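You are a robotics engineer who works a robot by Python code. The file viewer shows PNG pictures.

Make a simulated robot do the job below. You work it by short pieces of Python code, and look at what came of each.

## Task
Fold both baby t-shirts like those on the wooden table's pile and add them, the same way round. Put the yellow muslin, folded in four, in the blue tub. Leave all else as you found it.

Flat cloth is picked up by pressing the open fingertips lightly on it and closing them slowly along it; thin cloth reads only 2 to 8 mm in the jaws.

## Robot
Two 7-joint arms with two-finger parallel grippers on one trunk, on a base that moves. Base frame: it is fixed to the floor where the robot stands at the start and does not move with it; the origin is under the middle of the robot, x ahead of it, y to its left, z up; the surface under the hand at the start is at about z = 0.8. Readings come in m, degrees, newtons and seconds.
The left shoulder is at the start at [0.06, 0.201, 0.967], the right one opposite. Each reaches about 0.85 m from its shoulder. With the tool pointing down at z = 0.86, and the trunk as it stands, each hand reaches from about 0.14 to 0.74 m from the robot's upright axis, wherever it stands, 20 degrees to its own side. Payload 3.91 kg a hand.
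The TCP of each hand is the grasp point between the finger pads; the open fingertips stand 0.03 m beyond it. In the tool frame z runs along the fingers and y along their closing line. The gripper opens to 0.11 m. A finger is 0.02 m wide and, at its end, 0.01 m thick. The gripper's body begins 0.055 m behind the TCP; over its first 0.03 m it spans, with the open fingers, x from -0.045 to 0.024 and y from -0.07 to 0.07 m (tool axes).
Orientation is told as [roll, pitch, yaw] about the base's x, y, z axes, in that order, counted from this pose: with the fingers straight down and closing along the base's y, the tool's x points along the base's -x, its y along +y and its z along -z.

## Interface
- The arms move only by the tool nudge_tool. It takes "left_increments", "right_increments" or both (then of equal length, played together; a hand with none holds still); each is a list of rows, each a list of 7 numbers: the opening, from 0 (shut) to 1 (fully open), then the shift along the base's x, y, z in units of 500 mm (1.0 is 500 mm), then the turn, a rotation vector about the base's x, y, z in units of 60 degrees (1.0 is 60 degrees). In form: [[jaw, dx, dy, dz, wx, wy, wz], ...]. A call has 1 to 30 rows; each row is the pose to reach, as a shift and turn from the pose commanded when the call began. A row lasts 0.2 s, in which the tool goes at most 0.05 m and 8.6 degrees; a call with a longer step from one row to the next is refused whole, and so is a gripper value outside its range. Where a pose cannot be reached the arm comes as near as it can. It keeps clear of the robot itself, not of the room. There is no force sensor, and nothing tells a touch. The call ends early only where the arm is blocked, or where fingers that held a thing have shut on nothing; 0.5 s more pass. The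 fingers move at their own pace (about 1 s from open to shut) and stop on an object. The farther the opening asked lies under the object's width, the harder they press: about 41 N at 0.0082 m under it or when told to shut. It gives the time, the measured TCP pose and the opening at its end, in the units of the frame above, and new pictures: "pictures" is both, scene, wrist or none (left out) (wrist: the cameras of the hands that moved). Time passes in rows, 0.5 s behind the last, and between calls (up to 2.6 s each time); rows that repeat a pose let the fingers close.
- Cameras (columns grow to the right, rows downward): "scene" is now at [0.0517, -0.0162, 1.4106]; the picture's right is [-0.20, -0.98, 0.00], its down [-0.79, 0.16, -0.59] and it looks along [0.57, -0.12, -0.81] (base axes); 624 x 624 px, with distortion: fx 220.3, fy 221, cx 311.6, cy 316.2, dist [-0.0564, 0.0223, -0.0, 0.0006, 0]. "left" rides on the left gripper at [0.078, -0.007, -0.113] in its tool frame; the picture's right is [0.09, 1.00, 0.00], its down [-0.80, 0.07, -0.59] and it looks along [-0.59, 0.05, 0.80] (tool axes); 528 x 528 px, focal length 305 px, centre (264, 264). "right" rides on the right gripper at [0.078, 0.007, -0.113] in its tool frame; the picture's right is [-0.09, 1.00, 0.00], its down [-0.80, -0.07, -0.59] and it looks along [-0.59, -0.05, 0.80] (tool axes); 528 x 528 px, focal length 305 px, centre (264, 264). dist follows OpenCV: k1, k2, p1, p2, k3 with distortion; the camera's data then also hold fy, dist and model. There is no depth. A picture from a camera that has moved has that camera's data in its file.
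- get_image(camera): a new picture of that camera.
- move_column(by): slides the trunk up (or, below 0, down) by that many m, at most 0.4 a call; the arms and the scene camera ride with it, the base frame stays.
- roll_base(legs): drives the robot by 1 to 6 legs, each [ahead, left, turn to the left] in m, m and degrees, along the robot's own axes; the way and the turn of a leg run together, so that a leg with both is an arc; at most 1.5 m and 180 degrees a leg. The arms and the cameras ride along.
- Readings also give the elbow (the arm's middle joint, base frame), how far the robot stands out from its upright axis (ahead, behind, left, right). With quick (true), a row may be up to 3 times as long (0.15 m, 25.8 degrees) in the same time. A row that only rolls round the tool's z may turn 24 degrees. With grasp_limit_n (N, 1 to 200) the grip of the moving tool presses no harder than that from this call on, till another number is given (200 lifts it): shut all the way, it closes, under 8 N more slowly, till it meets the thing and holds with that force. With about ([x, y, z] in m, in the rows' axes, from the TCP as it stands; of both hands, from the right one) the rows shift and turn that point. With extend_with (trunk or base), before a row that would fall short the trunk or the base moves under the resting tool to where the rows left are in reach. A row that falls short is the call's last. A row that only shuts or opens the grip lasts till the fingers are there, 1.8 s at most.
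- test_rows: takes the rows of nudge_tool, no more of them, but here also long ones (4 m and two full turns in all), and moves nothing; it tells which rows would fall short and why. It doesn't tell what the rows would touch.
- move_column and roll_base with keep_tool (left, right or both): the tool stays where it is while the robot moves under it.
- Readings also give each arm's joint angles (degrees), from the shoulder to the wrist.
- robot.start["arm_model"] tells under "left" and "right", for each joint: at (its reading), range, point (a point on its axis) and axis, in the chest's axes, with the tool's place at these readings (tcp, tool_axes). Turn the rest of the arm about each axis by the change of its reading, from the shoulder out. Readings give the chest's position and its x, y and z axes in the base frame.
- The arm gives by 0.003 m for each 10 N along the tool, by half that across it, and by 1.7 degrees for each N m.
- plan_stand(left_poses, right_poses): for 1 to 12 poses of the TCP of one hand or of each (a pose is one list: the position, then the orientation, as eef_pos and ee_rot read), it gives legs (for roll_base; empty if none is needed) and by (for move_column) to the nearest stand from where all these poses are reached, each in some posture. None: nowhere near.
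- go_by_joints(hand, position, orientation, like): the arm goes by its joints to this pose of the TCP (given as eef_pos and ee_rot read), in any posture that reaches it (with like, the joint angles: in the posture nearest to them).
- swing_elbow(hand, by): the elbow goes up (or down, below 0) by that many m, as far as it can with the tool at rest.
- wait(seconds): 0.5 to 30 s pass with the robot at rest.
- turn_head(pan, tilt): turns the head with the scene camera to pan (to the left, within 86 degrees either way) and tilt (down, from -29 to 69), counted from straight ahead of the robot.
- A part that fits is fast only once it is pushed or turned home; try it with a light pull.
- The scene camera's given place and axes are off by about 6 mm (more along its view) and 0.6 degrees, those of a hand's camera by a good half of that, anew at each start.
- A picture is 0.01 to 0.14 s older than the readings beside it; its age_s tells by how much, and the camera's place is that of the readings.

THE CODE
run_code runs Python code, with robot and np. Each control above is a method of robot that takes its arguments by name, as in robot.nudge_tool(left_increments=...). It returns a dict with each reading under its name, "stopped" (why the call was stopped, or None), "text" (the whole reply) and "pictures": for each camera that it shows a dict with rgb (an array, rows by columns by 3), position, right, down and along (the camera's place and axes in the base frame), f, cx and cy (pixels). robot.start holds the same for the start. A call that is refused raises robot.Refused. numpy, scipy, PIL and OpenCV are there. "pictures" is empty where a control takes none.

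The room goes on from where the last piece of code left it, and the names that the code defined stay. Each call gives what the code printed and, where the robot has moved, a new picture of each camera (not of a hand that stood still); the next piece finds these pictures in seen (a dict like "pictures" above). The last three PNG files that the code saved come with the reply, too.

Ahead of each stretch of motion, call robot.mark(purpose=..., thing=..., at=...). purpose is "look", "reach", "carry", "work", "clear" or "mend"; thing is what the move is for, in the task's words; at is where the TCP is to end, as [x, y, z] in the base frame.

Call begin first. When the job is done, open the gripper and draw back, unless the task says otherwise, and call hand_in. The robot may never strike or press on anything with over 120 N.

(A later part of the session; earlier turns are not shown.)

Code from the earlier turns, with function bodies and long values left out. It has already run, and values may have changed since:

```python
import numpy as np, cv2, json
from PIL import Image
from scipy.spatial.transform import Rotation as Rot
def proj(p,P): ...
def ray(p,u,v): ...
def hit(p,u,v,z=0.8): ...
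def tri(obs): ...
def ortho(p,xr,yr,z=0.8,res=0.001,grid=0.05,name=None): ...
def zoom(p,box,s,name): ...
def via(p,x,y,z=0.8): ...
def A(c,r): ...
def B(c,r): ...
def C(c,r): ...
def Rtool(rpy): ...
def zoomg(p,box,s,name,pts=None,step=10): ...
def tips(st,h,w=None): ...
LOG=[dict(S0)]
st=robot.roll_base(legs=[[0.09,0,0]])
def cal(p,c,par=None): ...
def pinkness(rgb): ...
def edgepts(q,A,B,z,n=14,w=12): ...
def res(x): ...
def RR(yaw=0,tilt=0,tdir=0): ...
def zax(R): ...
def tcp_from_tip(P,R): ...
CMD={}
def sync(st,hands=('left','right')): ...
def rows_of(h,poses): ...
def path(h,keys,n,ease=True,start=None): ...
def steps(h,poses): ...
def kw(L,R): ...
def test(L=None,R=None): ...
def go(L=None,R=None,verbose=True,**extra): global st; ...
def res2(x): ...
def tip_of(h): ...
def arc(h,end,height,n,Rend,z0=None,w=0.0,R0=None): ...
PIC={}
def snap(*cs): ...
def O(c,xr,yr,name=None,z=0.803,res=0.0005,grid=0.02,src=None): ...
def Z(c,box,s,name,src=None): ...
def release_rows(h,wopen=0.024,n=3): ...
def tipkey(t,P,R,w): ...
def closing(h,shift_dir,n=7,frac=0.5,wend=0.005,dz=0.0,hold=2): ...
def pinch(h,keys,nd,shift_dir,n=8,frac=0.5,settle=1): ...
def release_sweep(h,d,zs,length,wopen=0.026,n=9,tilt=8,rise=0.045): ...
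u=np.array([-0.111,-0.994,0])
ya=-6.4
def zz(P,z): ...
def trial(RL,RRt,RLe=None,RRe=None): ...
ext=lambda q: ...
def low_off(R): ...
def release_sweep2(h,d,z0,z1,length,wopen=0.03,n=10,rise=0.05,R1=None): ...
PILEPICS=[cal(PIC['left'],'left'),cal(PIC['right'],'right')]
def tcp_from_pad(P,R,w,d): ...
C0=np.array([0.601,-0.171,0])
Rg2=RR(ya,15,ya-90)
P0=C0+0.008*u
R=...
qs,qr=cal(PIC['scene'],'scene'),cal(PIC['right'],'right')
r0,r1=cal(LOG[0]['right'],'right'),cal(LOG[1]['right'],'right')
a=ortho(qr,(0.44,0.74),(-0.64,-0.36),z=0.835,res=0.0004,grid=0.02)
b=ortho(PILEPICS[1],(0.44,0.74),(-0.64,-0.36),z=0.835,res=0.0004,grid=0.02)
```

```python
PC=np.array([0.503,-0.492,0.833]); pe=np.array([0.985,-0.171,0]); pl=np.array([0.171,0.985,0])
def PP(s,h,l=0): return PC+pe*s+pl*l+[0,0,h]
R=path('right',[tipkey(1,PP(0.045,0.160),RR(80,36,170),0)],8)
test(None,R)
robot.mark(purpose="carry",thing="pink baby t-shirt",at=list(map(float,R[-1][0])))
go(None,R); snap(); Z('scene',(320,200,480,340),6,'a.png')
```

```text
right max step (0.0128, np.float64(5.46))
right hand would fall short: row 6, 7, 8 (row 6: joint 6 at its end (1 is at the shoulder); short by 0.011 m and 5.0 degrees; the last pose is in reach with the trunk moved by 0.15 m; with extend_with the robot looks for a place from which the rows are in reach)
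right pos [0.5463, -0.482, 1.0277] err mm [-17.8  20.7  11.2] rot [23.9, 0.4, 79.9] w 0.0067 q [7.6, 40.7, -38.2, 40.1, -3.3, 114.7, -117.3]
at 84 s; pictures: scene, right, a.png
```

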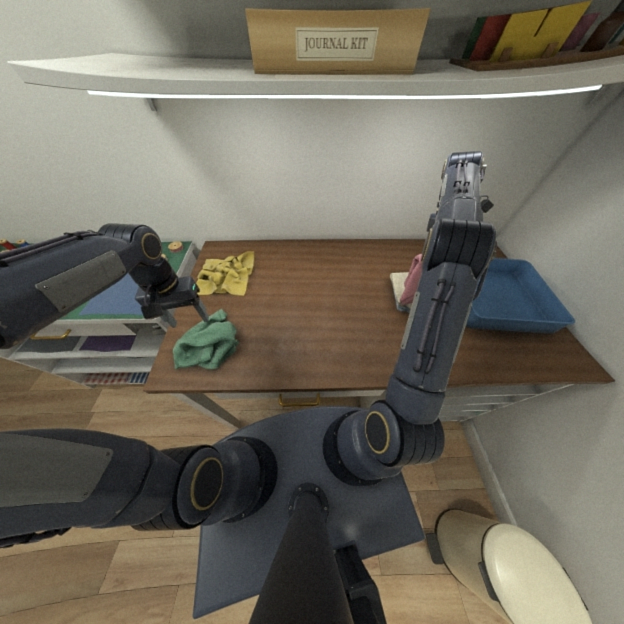

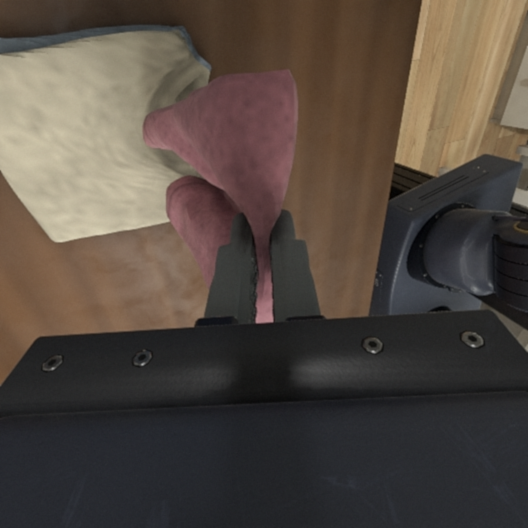

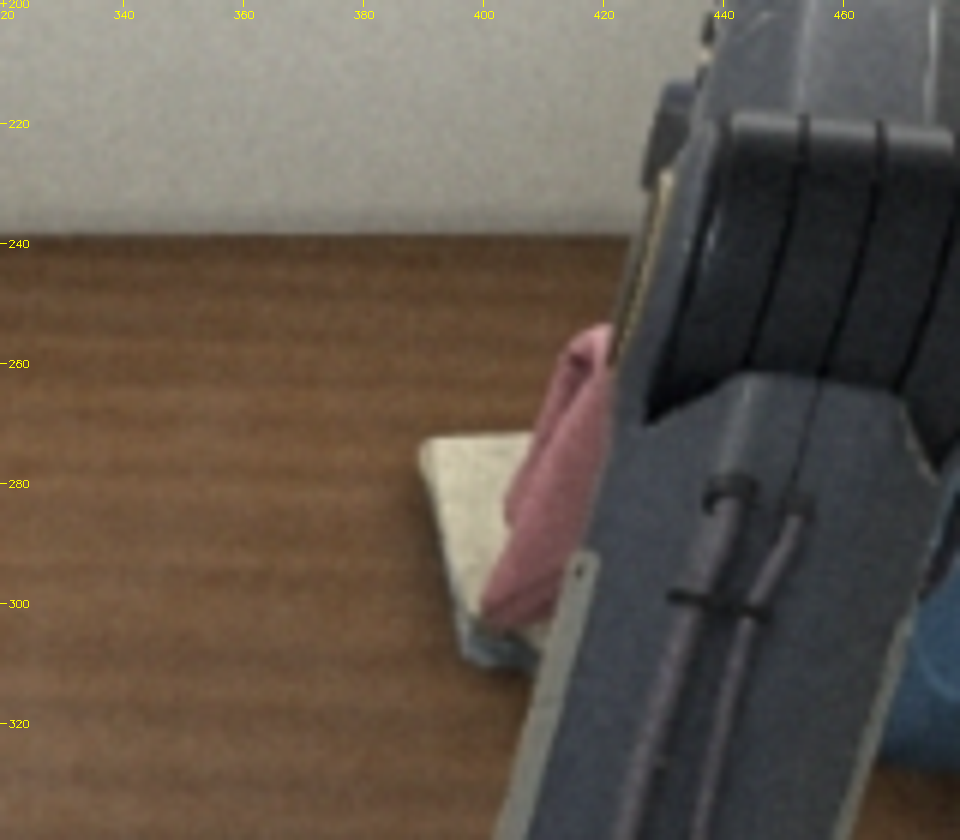

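```python
print(st['text'][:600])
def resync(h):
    CMD[h]=dict(p=np.array(st[h+'_eef_pos'])+[0.0015,0,-0.001],R=Rot.from_euler('xyz',st[h+'_ee_rot'],degrees=True),w=CMD[h]['w'])
resync('right')
print(robot.test_rows(right_increments=[[0,0,0,0,0,0,0]])['text'])
qs,qr=cal(PIC['scene'],'scene'),cal(PIC['right'],'right')
def SHL(P): d=np.array(P)-PC; return np.round([d@pe,d[2],d@pl],3)
X,e=tri([(qs,404,284),(qr,172,200)]); print('hem left',SHL(X),e)
for z in (0.85,0.865): print(z,'collar-left',SHL(hit(qs,401,302,z)),'hem right',SHL(hit(qr,147,130,z)))
print('tip',SHL(tip_of('right')))
R=path('right',[tipkey(0.2,PP(0.03,0.150,0.005),RR(80,20,170),0),tipkey(0.45,PP(0.07,0.120),RR(80,17,170),0),tipkey(0.75,PP(0.122,0.065),RR(80,10,170),0),tipkey(1,PP(0.148,0.026),RR(80,5,170),0)],16)
test(None,R)
```

```text
time: 84.0
left_eef_pos: [0.4988, 0.2181, 0.9912]
left_ee_rot: [-0.1, -0.1, -0.2]
left_gripper_width: 0.0703
left_joint angles: [-7.5, 9.8, 3.1, 101.0, -21.1, 73.8, 17.1]
left_elbow: [0.21, 0.308, 1.283]
right_eef_pos: [0.5463, -0.482, 1.0277]
right_ee_rot: [23.9, 0.4, 79.9]
right_gripper_width: 0.0067
right_joint angles: [7.6, 40.7, -38.2, 40.1, -3.3, 114.7, -117.3]
right_elbow: [0.37, -0.317, 1.198]
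right hand out of reach, approached as far as the arm can: row 6 (row 6: joint 6 at its end (1 is at the shoulder); short by 0.011 m and 5.0 degrees)
right joints allow a turn about the tool's z 
every row is in reach
hem left [0.065 0.036 0.05 ] [array([2. , 1.7]), array([-4.9,  9.3])]
0.85 collar-left [0.008 0.017 0.078] hem right [ 0.061  0.017 -0.01 ]
0.865 collar-left [-0.004  0.032  0.086] hem right [ 0.062  0.032 -0.013]
tip [0.031 0.167 0.017]
right max step (0.0194, np.float64(1.79))
every row is in reach
at 85 s; pictures: scene
```

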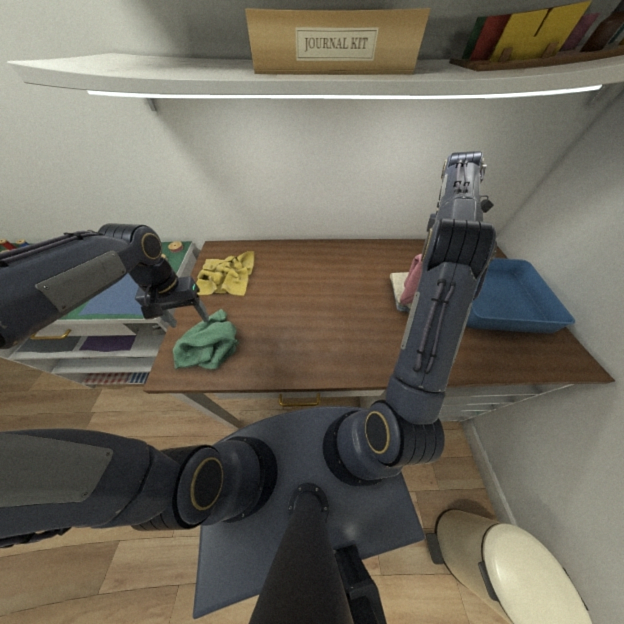

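```python
R=path('right',[tipkey(0.2,PP(-0.022,0.152,0.003),RR(80,23,170),0),tipkey(0.3,PP(-0.016,0.135),RR(80,23,170),0),tipkey(0.42,PP(0.02,0.130),RR(80,21,170),0),tipkey(0.6,PP(0.07,0.114),RR(80,17,170),0),tipkey(0.8,PP(0.118,0.072),RR(80,11,170),0),tipkey(1,PP(0.139,0.030),RR(80,7,170),0)],22)
t=robot.test_rows(**kw(None,R))['text']; print(t,steps('right',R))
def ok(L=None,R=None):
    t=robot.test_rows(**kw(L,R))['text']
    s=[steps(h,q) for h,q in(('left',L),('right',R)) if q]
    good=t.startswith('every') and all(a<0.0495 and b<8.55 for a,b in s)
    if not good: print('NOT OK',t,s)
    return good
if t.startswith('every'):
    robot.mark(purpose="carry",thing="pink baby t-shirt",at=list(map(float,R[-1][0])))
    go(None,R); snap(); Z('scene',(320,200,480,340),6,'a.png'); O('right',(0.44,0.74),(-0.64,-0.36),'b.png',res=0.0004,z=0.855)
```

```text
every row is in reach (0.0183, np.float64(1.62))
right pos [0.6426, -0.5165, 0.8929] err mm [-0.8 -0.1  1.1] rot [7.1, 0.1, 80.2] w 0.0067 q [16.2, 53.1, -32.9, 35.8, 6.3, 90.2, -114.9]
at 90 s; pictures: scene, right, a.png, b.png
```

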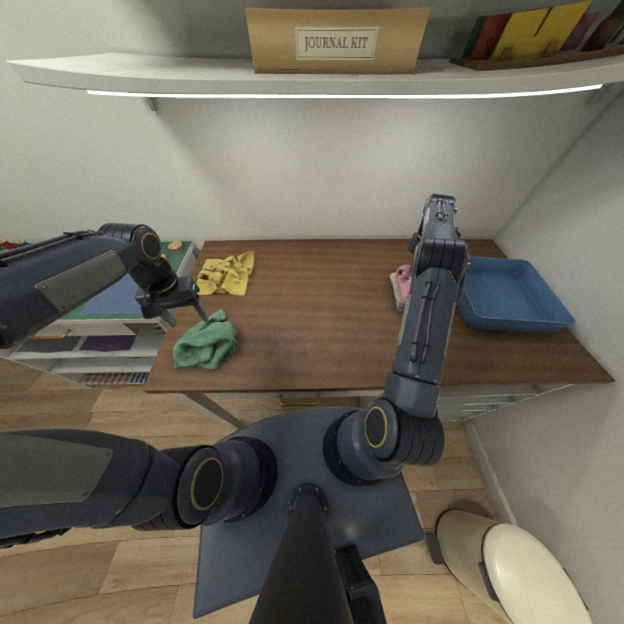

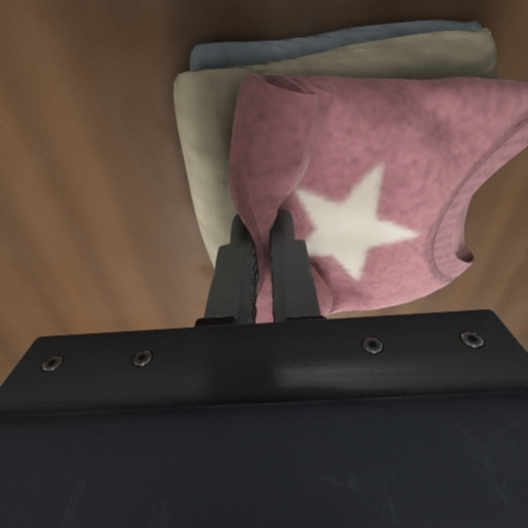

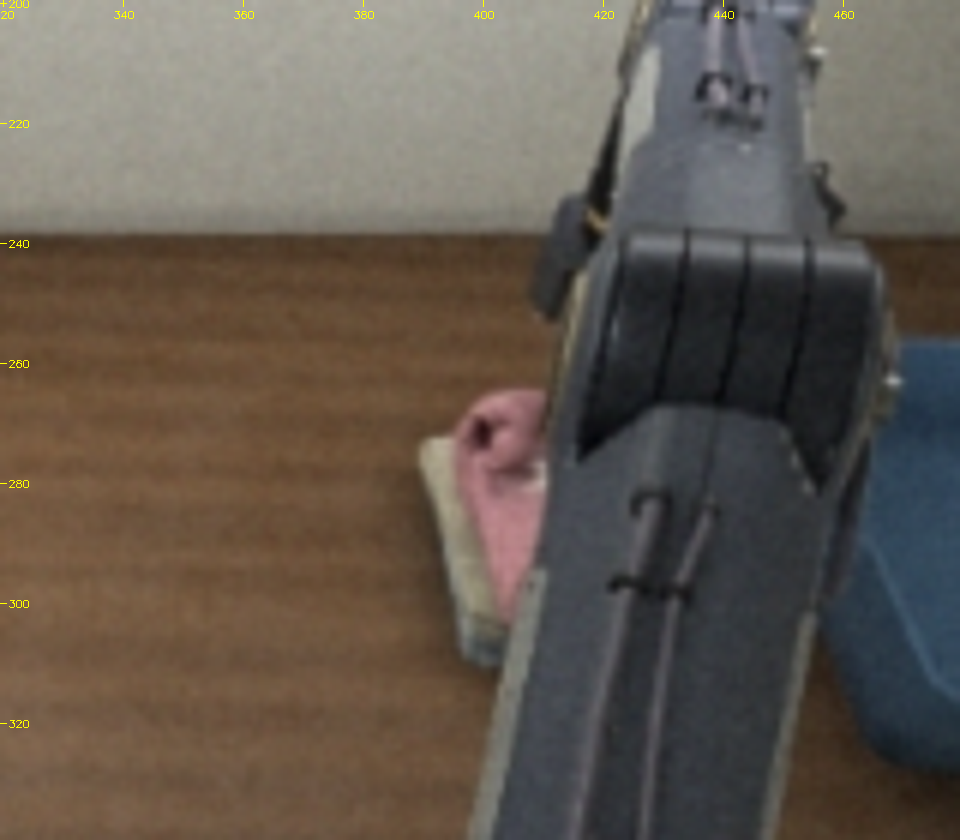

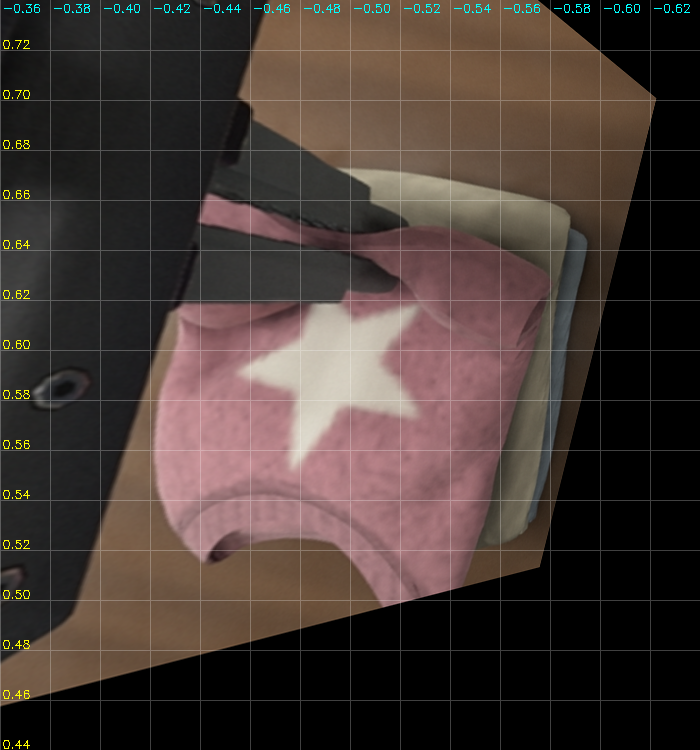

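```python
qs,qr=cal(PIC['scene'],'scene'),cal(PIC['right'],'right')
X,e=tri([(qs,406.5,279.5),(qr,360,280)]); print('star left point',SHL(X),e)
print(qr['position'])
zoomg(PIC['scene'],(380,255,430,315),16,'a.png',step=5); Z('right',(160,0,528,340),3,'b.png')
```

```text
star left point [0.089 0.039 0.04 ] [array([0.6, 0.6]), array([-3.4,  4. ])]
[ 0.6369 -0.5927  0.9986]
at 90 s; pictures: a.png, b.png
```

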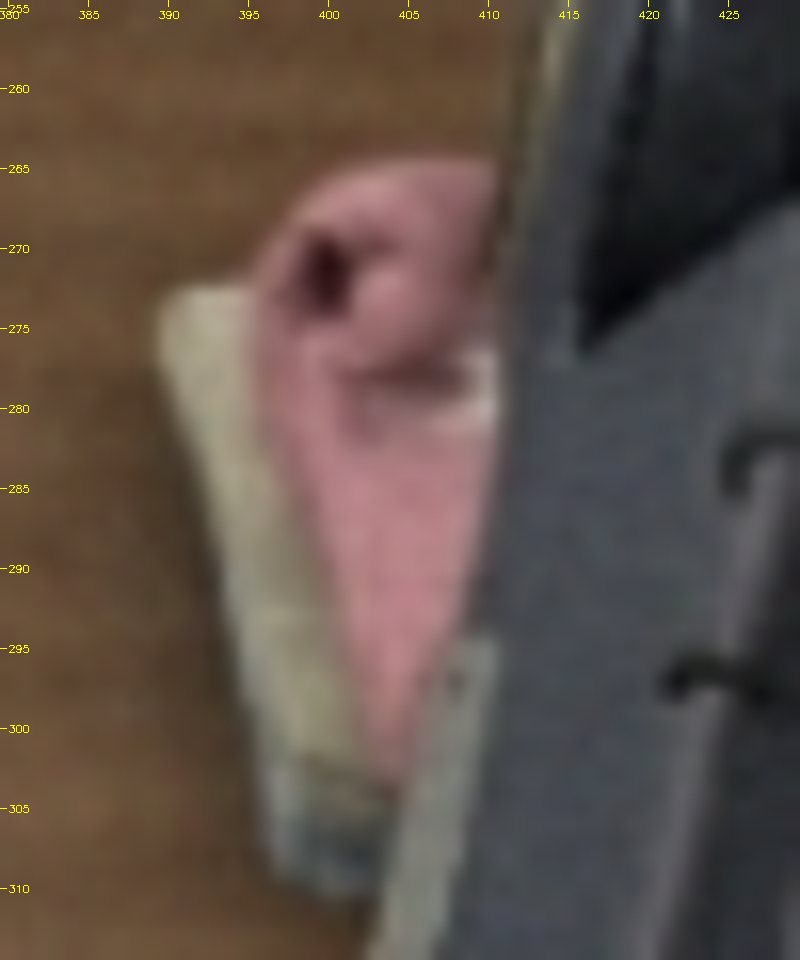

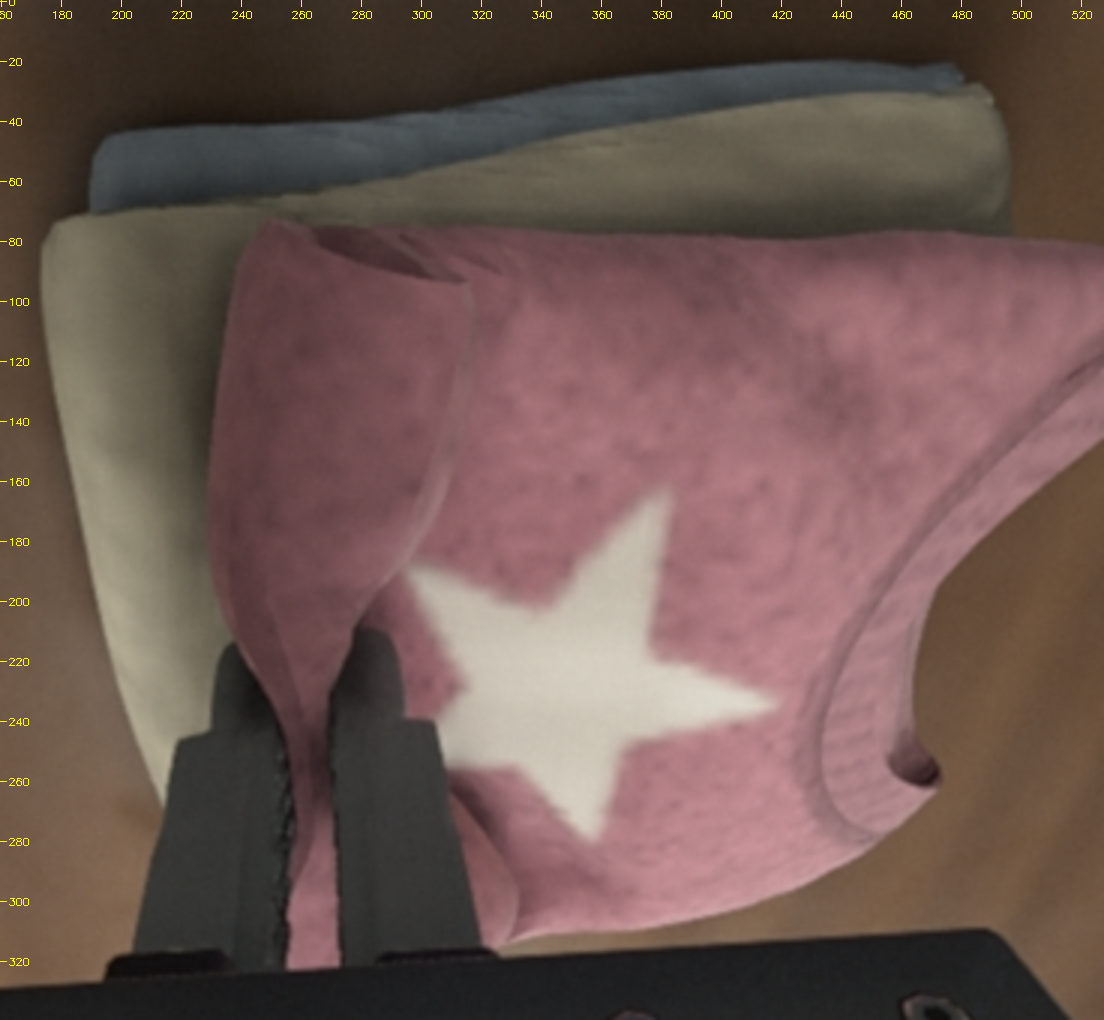

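```python
R=release_sweep2('right',pe,0.833+0.022,0.833+0.017,0.05,wopen=0.034,n=11,rise=0.075,R1=RR(80,14,-10))
if ok(None,R):
    robot.mark(purpose="clear",thing="pink baby t-shirt",at=list(map(float,R[-1][0])))
    go(None,R); snap(); Z('scene',(320,200,480,340),6,'a.png'); O('right',(0.44,0.74),(-0.64,-0.36),'b.png',res=0.0004,z=0.855)
```

```text
right pos [0.7018, -0.527, 0.9586] err mm [-1.3 -0.2  0.9] rot [-14.1, 0.2, 80.2] w 0.0336 q [16.1, 47.4, -27.9, 34.4, 9.2, 77.2, -114.3]
at 93 s; pictures: scene, right, a.png, b.png
```

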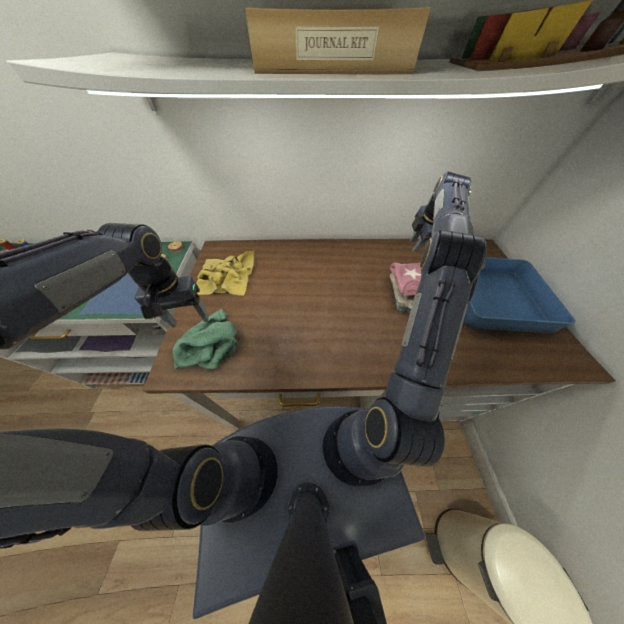

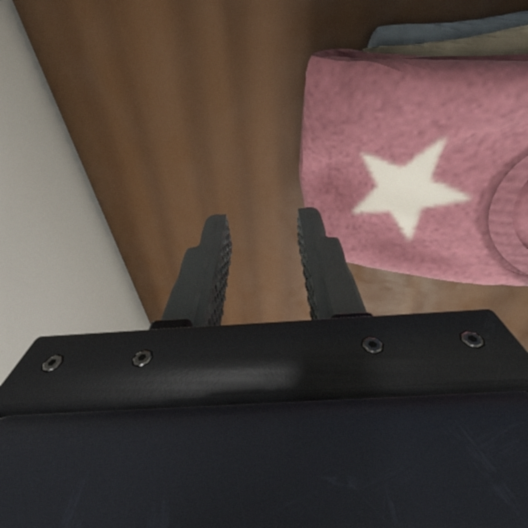

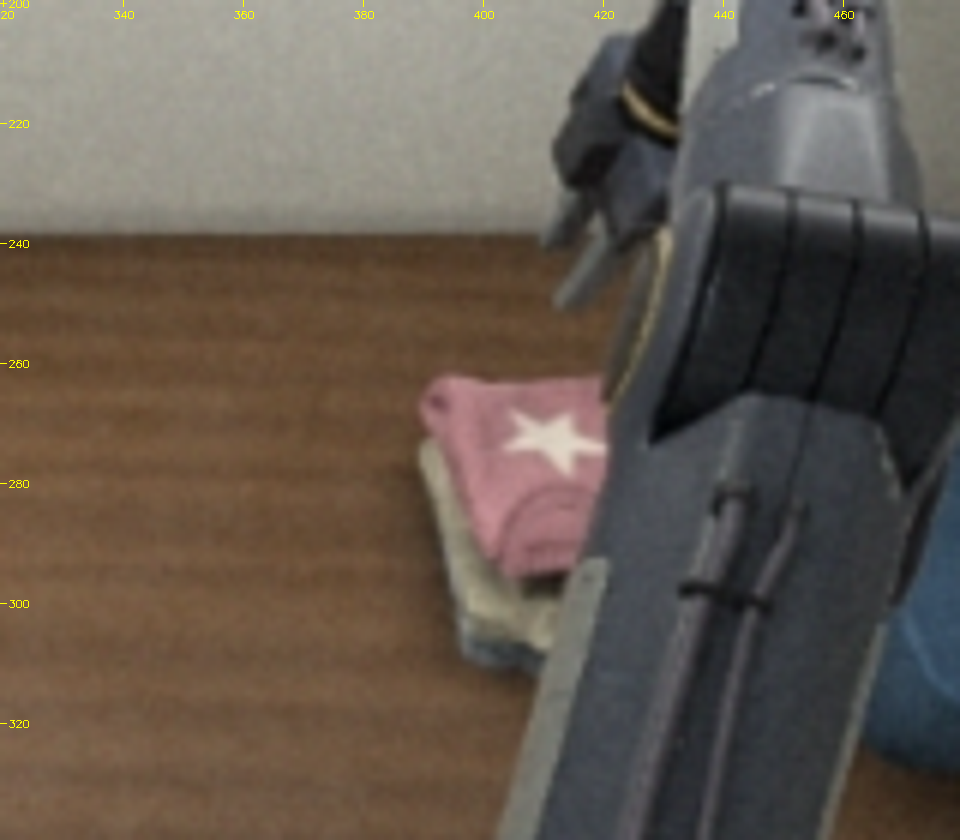

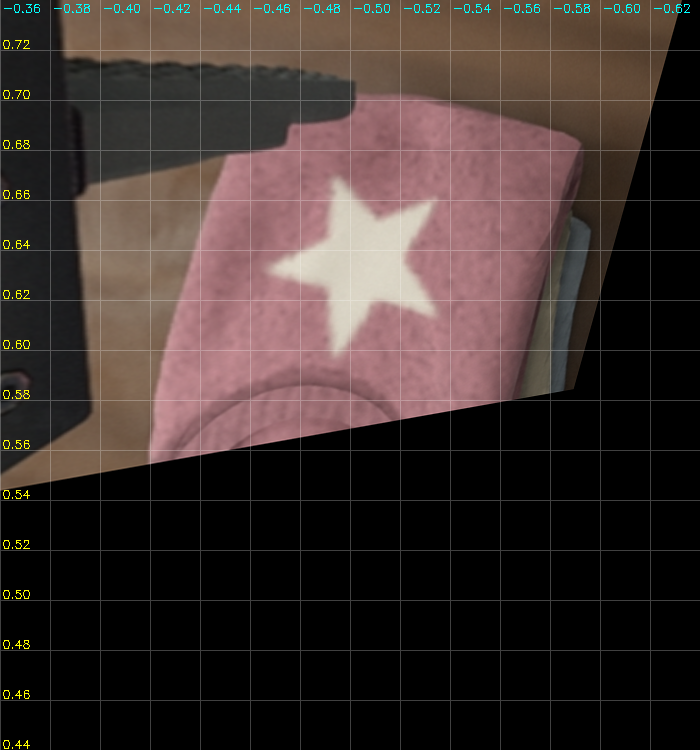

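```python
qs,qr=cal(PIC['scene'],'scene'),cal(PIC['right'],'right')
zoomg(PIC['scene'],(380,250,430,315),16,'a.png',step=5)
for n,a,b in [('left',(403,274.3),(408,240)),('far-left',(407,267.5),(353,211)),('far-right',(415.5,267.3),(362,154)),('near',(413.5,279),(471,199))]:
    X,e=tri([(qs,*a),(qr,*b)]); print(n,SHL(X),e)
Z('right',(280,0,528,300),3.5,'b.png')
```

```text
left [0.126 0.031 0.042] [array([-0.1, -0.1]), array([ 0.3, -0.3])]
far-left [0.162 0.033 0.018] [array([-0.6, -0.5]), array([ 3.4, -3.1])]
far-right [ 0.162  0.031 -0.017] [array([-0.1, -0.1]), array([ 0.7, -0.7])]
near [0.097 0.033 0.011] [array([0.3, 0.2]), array([-1.7,  1.3])]
at 93 s; pictures: a.png, b.png
```

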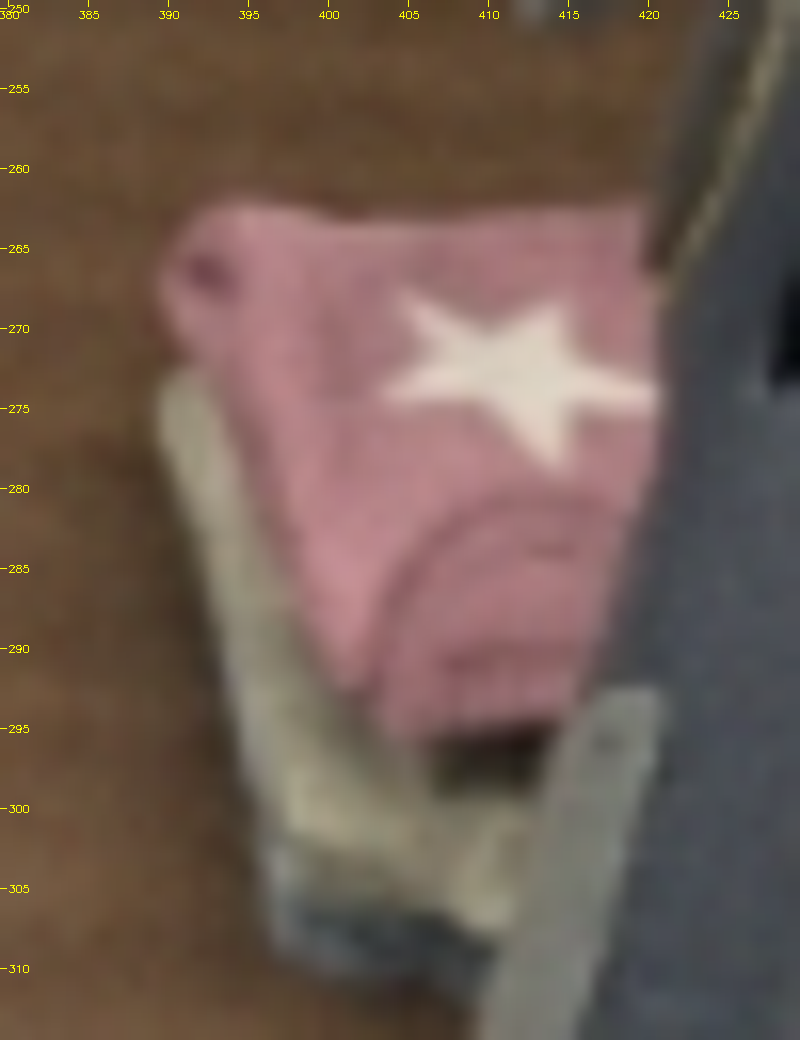

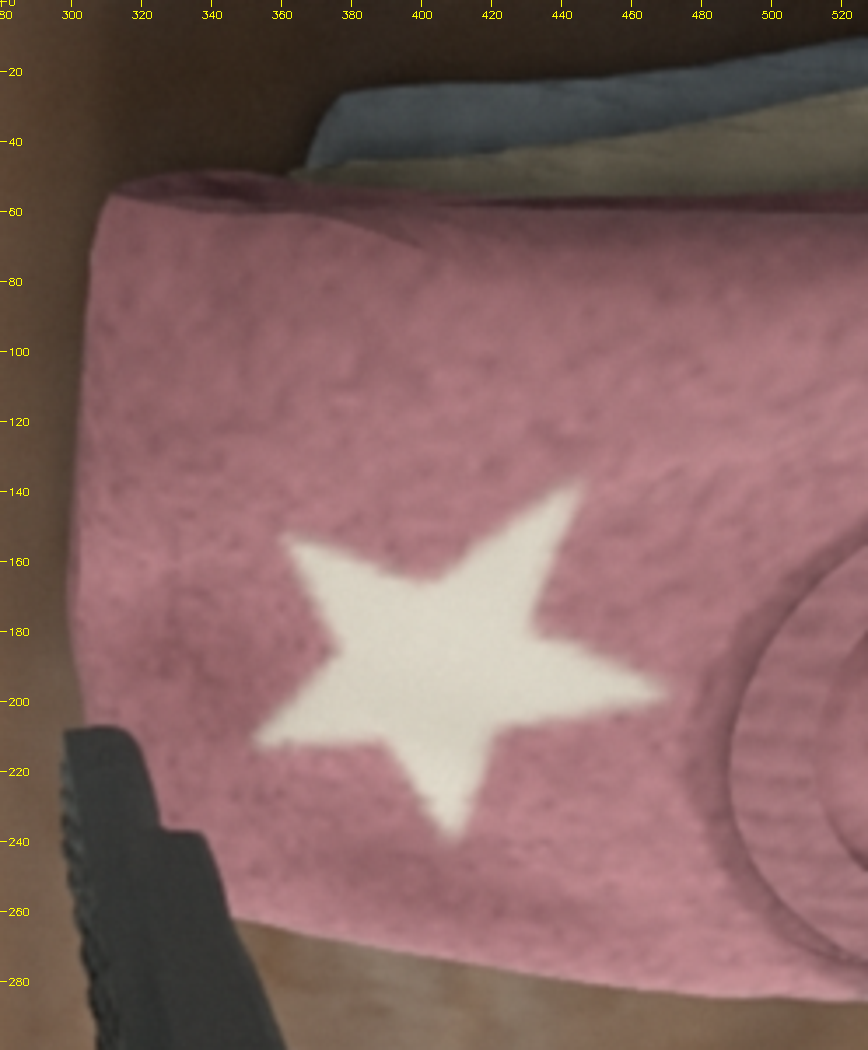

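```python
R=path('right',[tipkey(0.25,PP(0.14,0.06,0.004),RR(80,0,0),0.045),tipkey(0.42,PP(0.135,0.018,0.004),RR(80),0.045),tipkey(0.72,PP(0.103,0.0175,0.001),RR(84),0.045),tipkey(0.8,PP(0.103,0.013,0.001),RR(84),0.045),tipkey(1,PP(0.098,0.075,0.004),RR(84),0.045)],24,ease=False)
if ok(None,R):
    robot.mark(purpose="mend",thing="pink baby t-shirt",at=list(map(float,R[-1][0])))
    go(None,R); snap(); Z('scene',(320,200,480,340),6,'a.png'); O('right',(0.44,0.74),(-0.64,-0.36),'b.png',res=0.0004,z=0.858)
```

```text
right pos [0.5989, -0.5046, 0.9377] err mm [-1.3  0.2  0.7] rot [-0.1, -0.1, 84.1] w 0.0446 q [10.2, 36.1, -31.9, 58.8, 2.1, 77.5, -119.4]
at 99 s; pictures: scene, right, a.png, b.png
```

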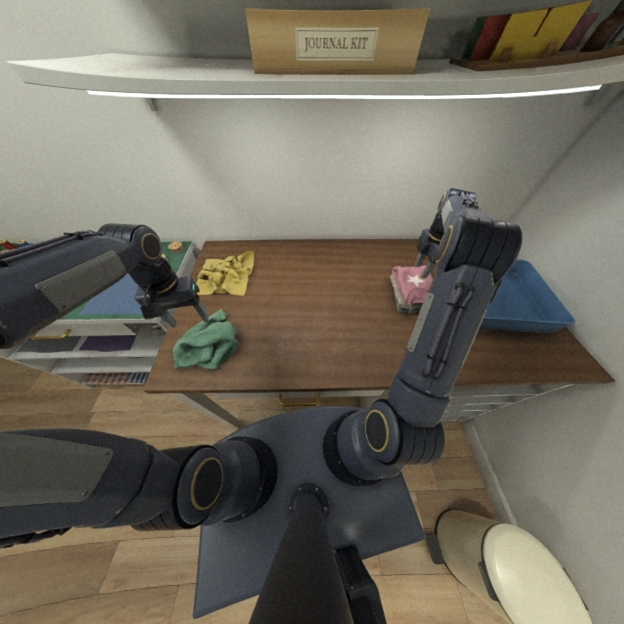

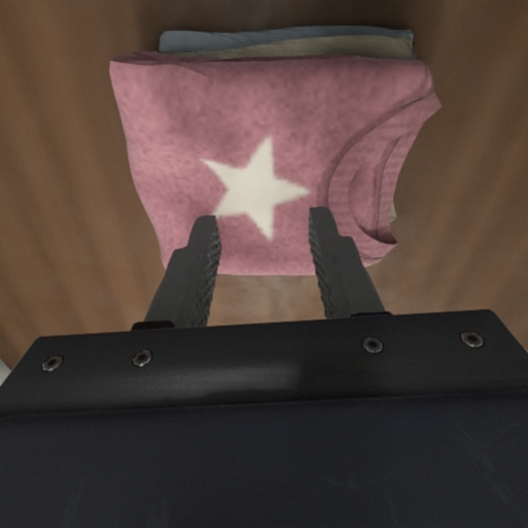

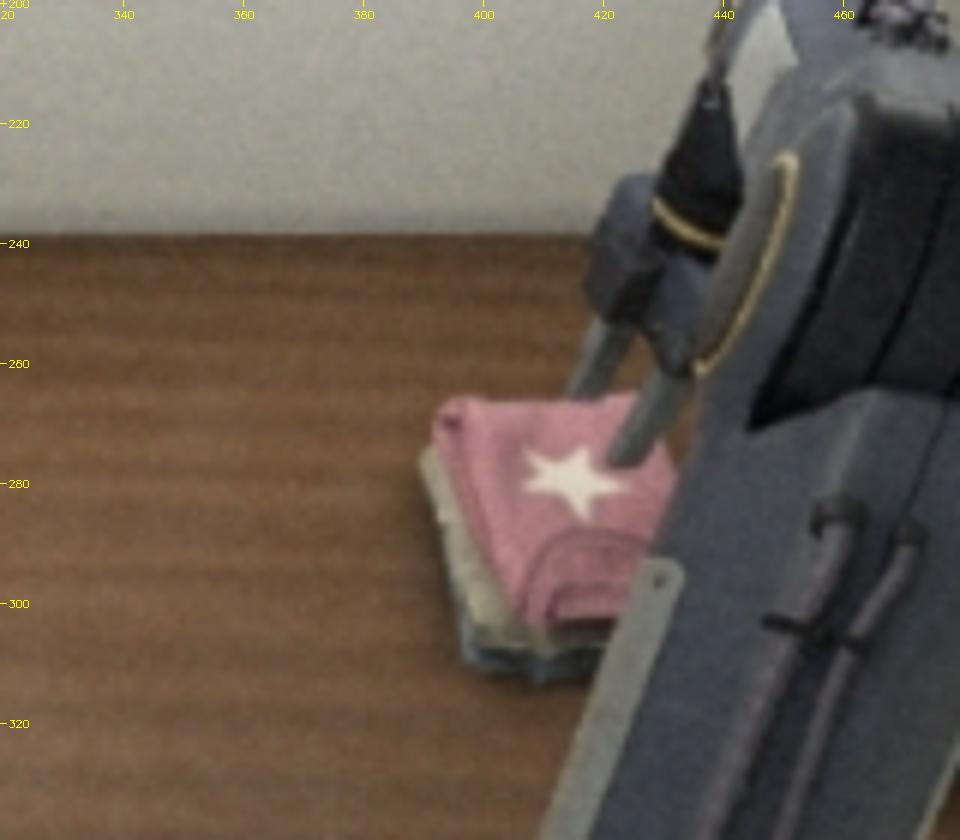

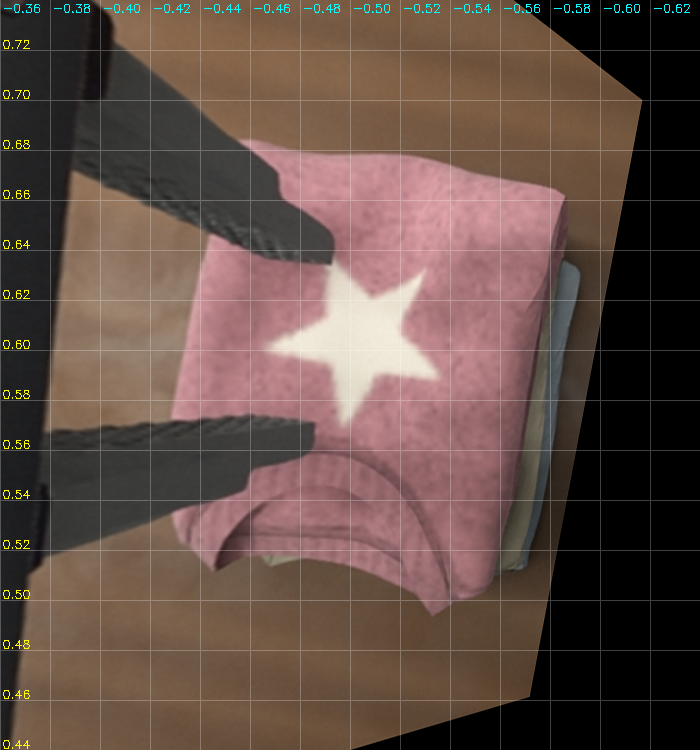

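```python
g0,g1,g2=cal(LOG[0]['left'],'left'),cal(LOG[1]['left'],'left'),cal(PIC['left'],'left')
ims=[ortho(q,(0.41,0.69),(0.10,0.38),z=0.82,res=0.0004,grid=0.02) for q in (g0,g2)]
Image.fromarray(np.hstack(ims)).save('a.png')
Z('left',(160,50,400,290),5,'b.png')
ims=[ortho(q,(0.41,0.69),(0.10,0.38),z=0.82,res=0.0004,grid=0.02) for q in (g1,cal(PIC['scene'],'scene'))]
Image.fromarray(np.hstack(ims)).save('c.png')
```

```text
at 99 s; pictures: a.png, b.png, c.png
```

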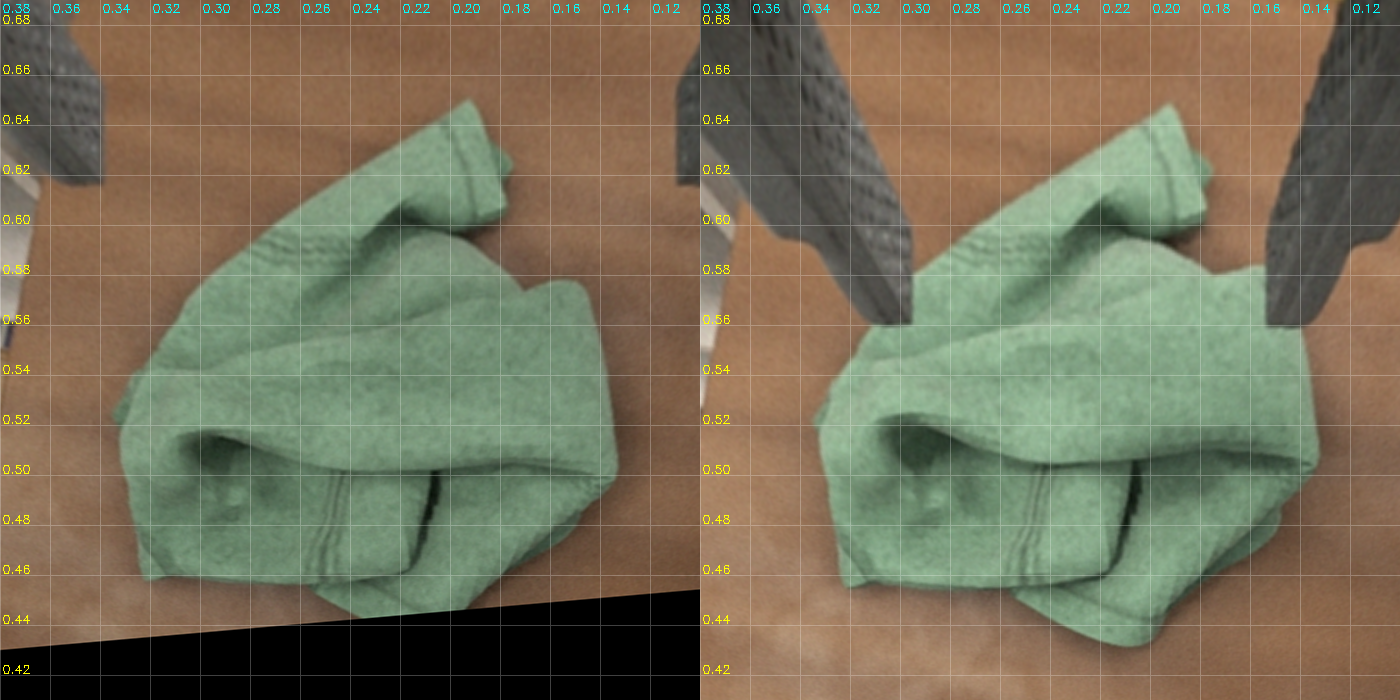

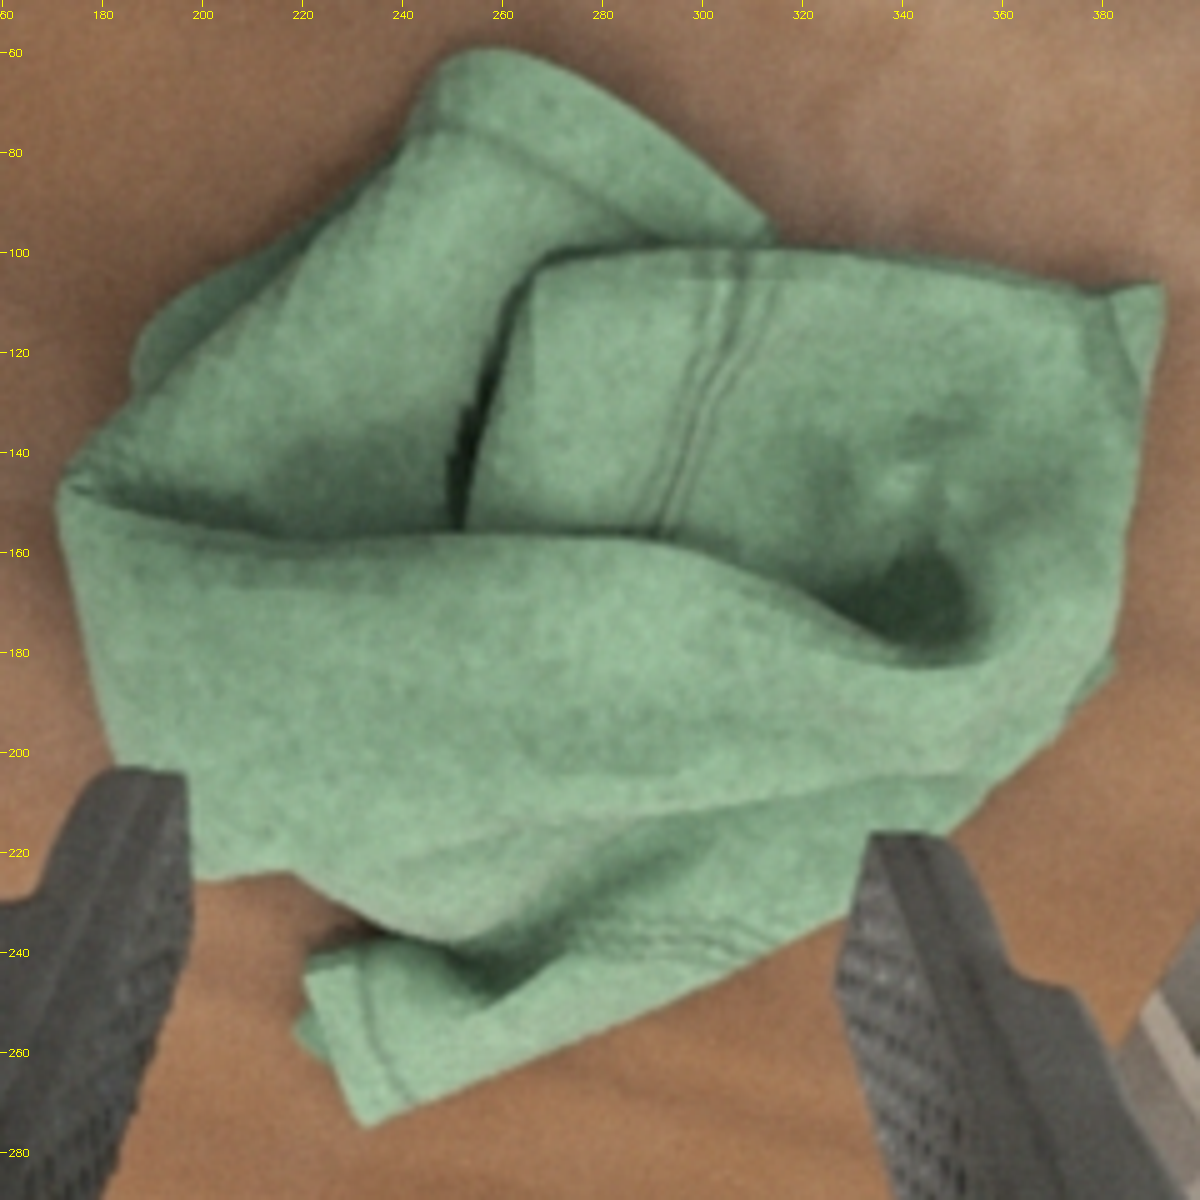

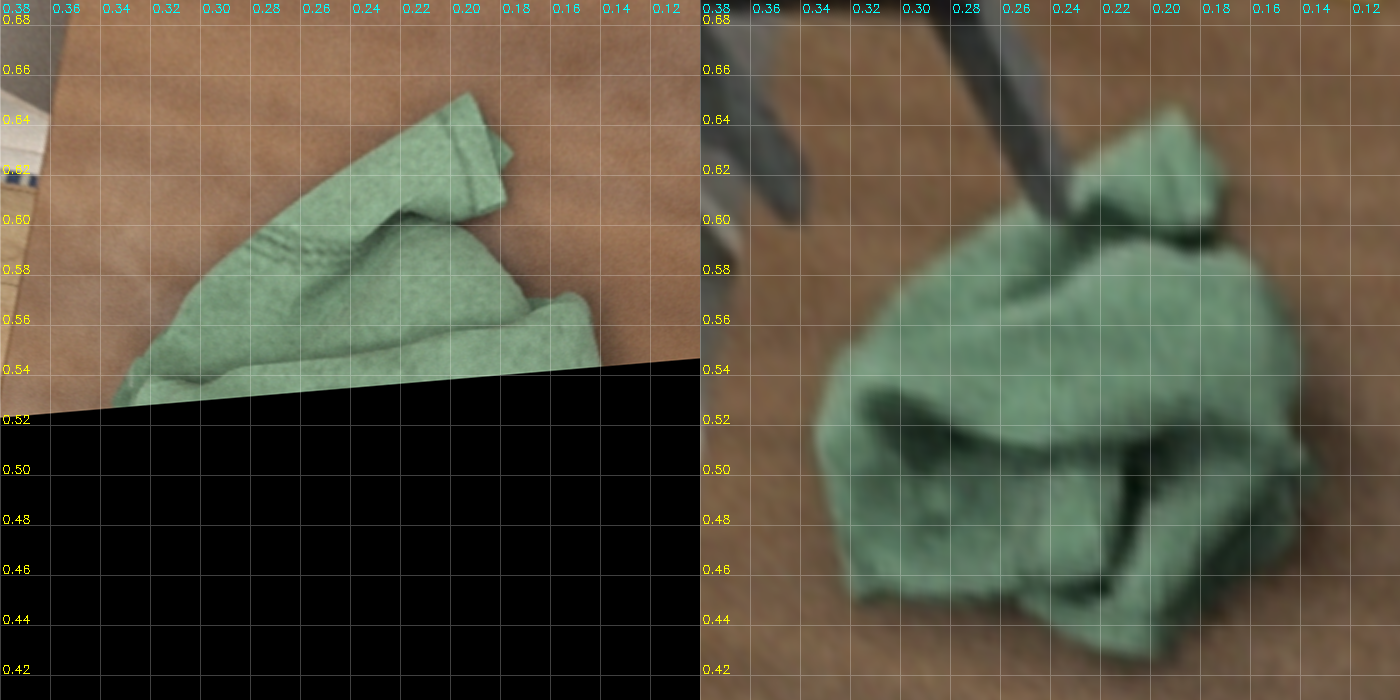

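```python
RF=RR(135,12,50); RN=RR(90,25,-90)
R=path('right',[tipkey(0.15,[0.57,-0.43,0.925],RR(88),0.045),tipkey(0.75,[0.58,0.16,0.91],RR(125,10,50),0.045),tipkey(1,[0.592,0.287,0.865],RF,0.045)],27)
L=path('left',[tipkey(0.7,[0.44,0.32,0.92],RR(75,20,-90),0.045),tipkey(1,[0.44,0.32,0.90],RN,0.04)],27)
test(L,R)
R2=R[-1:]+[(tcp_from_tip([0.59,0.285,0.81],RF),RF,0.04),(tcp_from_tip([0.64,0.26,0.85],RF),RF,0.04),(tcp_from_tip([0.64,0.26,0.85],RF),RF,0.04)]
L2=L[-1:]*3+[(tcp_from_tip([0.475,0.275,0.808],RN),RN,0.04)]
print(robot.test_rows(**kw(L[::3]+L2,R[::3]+R2))['text'])
```

```text
left max step (0.0097, np.float64(5.02))
right max step (0.0521, np.float64(2.9))
every row is in reach
every row is in reach
at 99 s; pictures: scene
```

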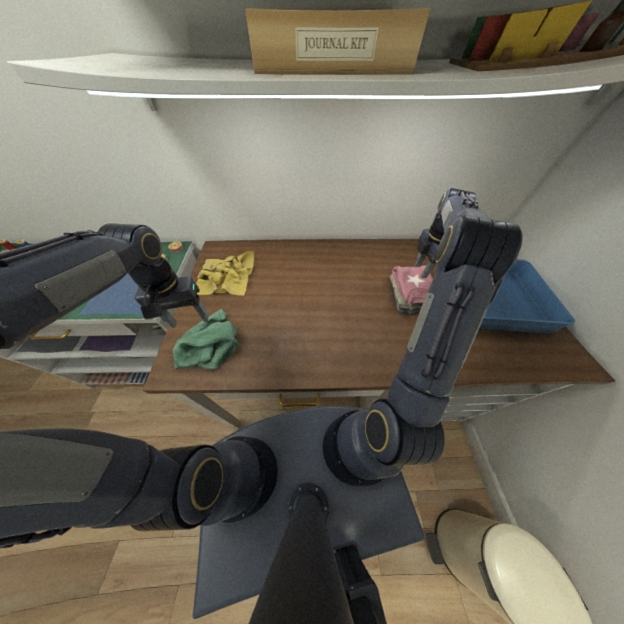

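```python
R=path('right',[tipkey(0.13,[0.575,-0.43,0.925],RR(88),0.045),tipkey(0.78,[0.58,0.16,0.91],RR(125,10,50),0.045),tipkey(1,[0.592,0.287,0.865],RF,0.045)],28)
L=path('left',[tipkey(0.6,[0.45,0.31,0.92],RR(70,20,-90),0.045),tipkey(1,[0.445,0.31,0.885],RN,0.04)],28)
if ok(L,R):
    robot.mark(purpose="reach",thing="green baby t-shirt",at=list(map(float,R[-1][0])))
    go(L,R); snap(); Z('scene',(370,240,460,330),10,'a.png')
    a=O('left',(0.41,0.69),(0.12,0.40),res=0.0004,z=0.815); b=O('right',(0.41,0.69),(0.12,0.40),res=0.0004,z=0.815)
    Image.fromarray(np.hstack([a,b])).save('b.png')
```

```text
left pos [0.4436, 0.3223, 0.912] err mm [-1.4  0.   0.7] rot [0.0, 25.1, 89.7] w 0.0412 q [12.4, 8.2, -16.4, 108.7, 7.3, 65.9, 58.0]
right pos [0.587, 0.2822, 0.8944] err mm [-1.1 -0.2  1. ] rot [-11.7, -1.0, 135.4] w 0.0446 q [-51.4, 76.5, -8.3, 34.9, -5.0, 72.0, -85.8]
at 105 s; pictures: scene, right, left, a.png, b.png
```

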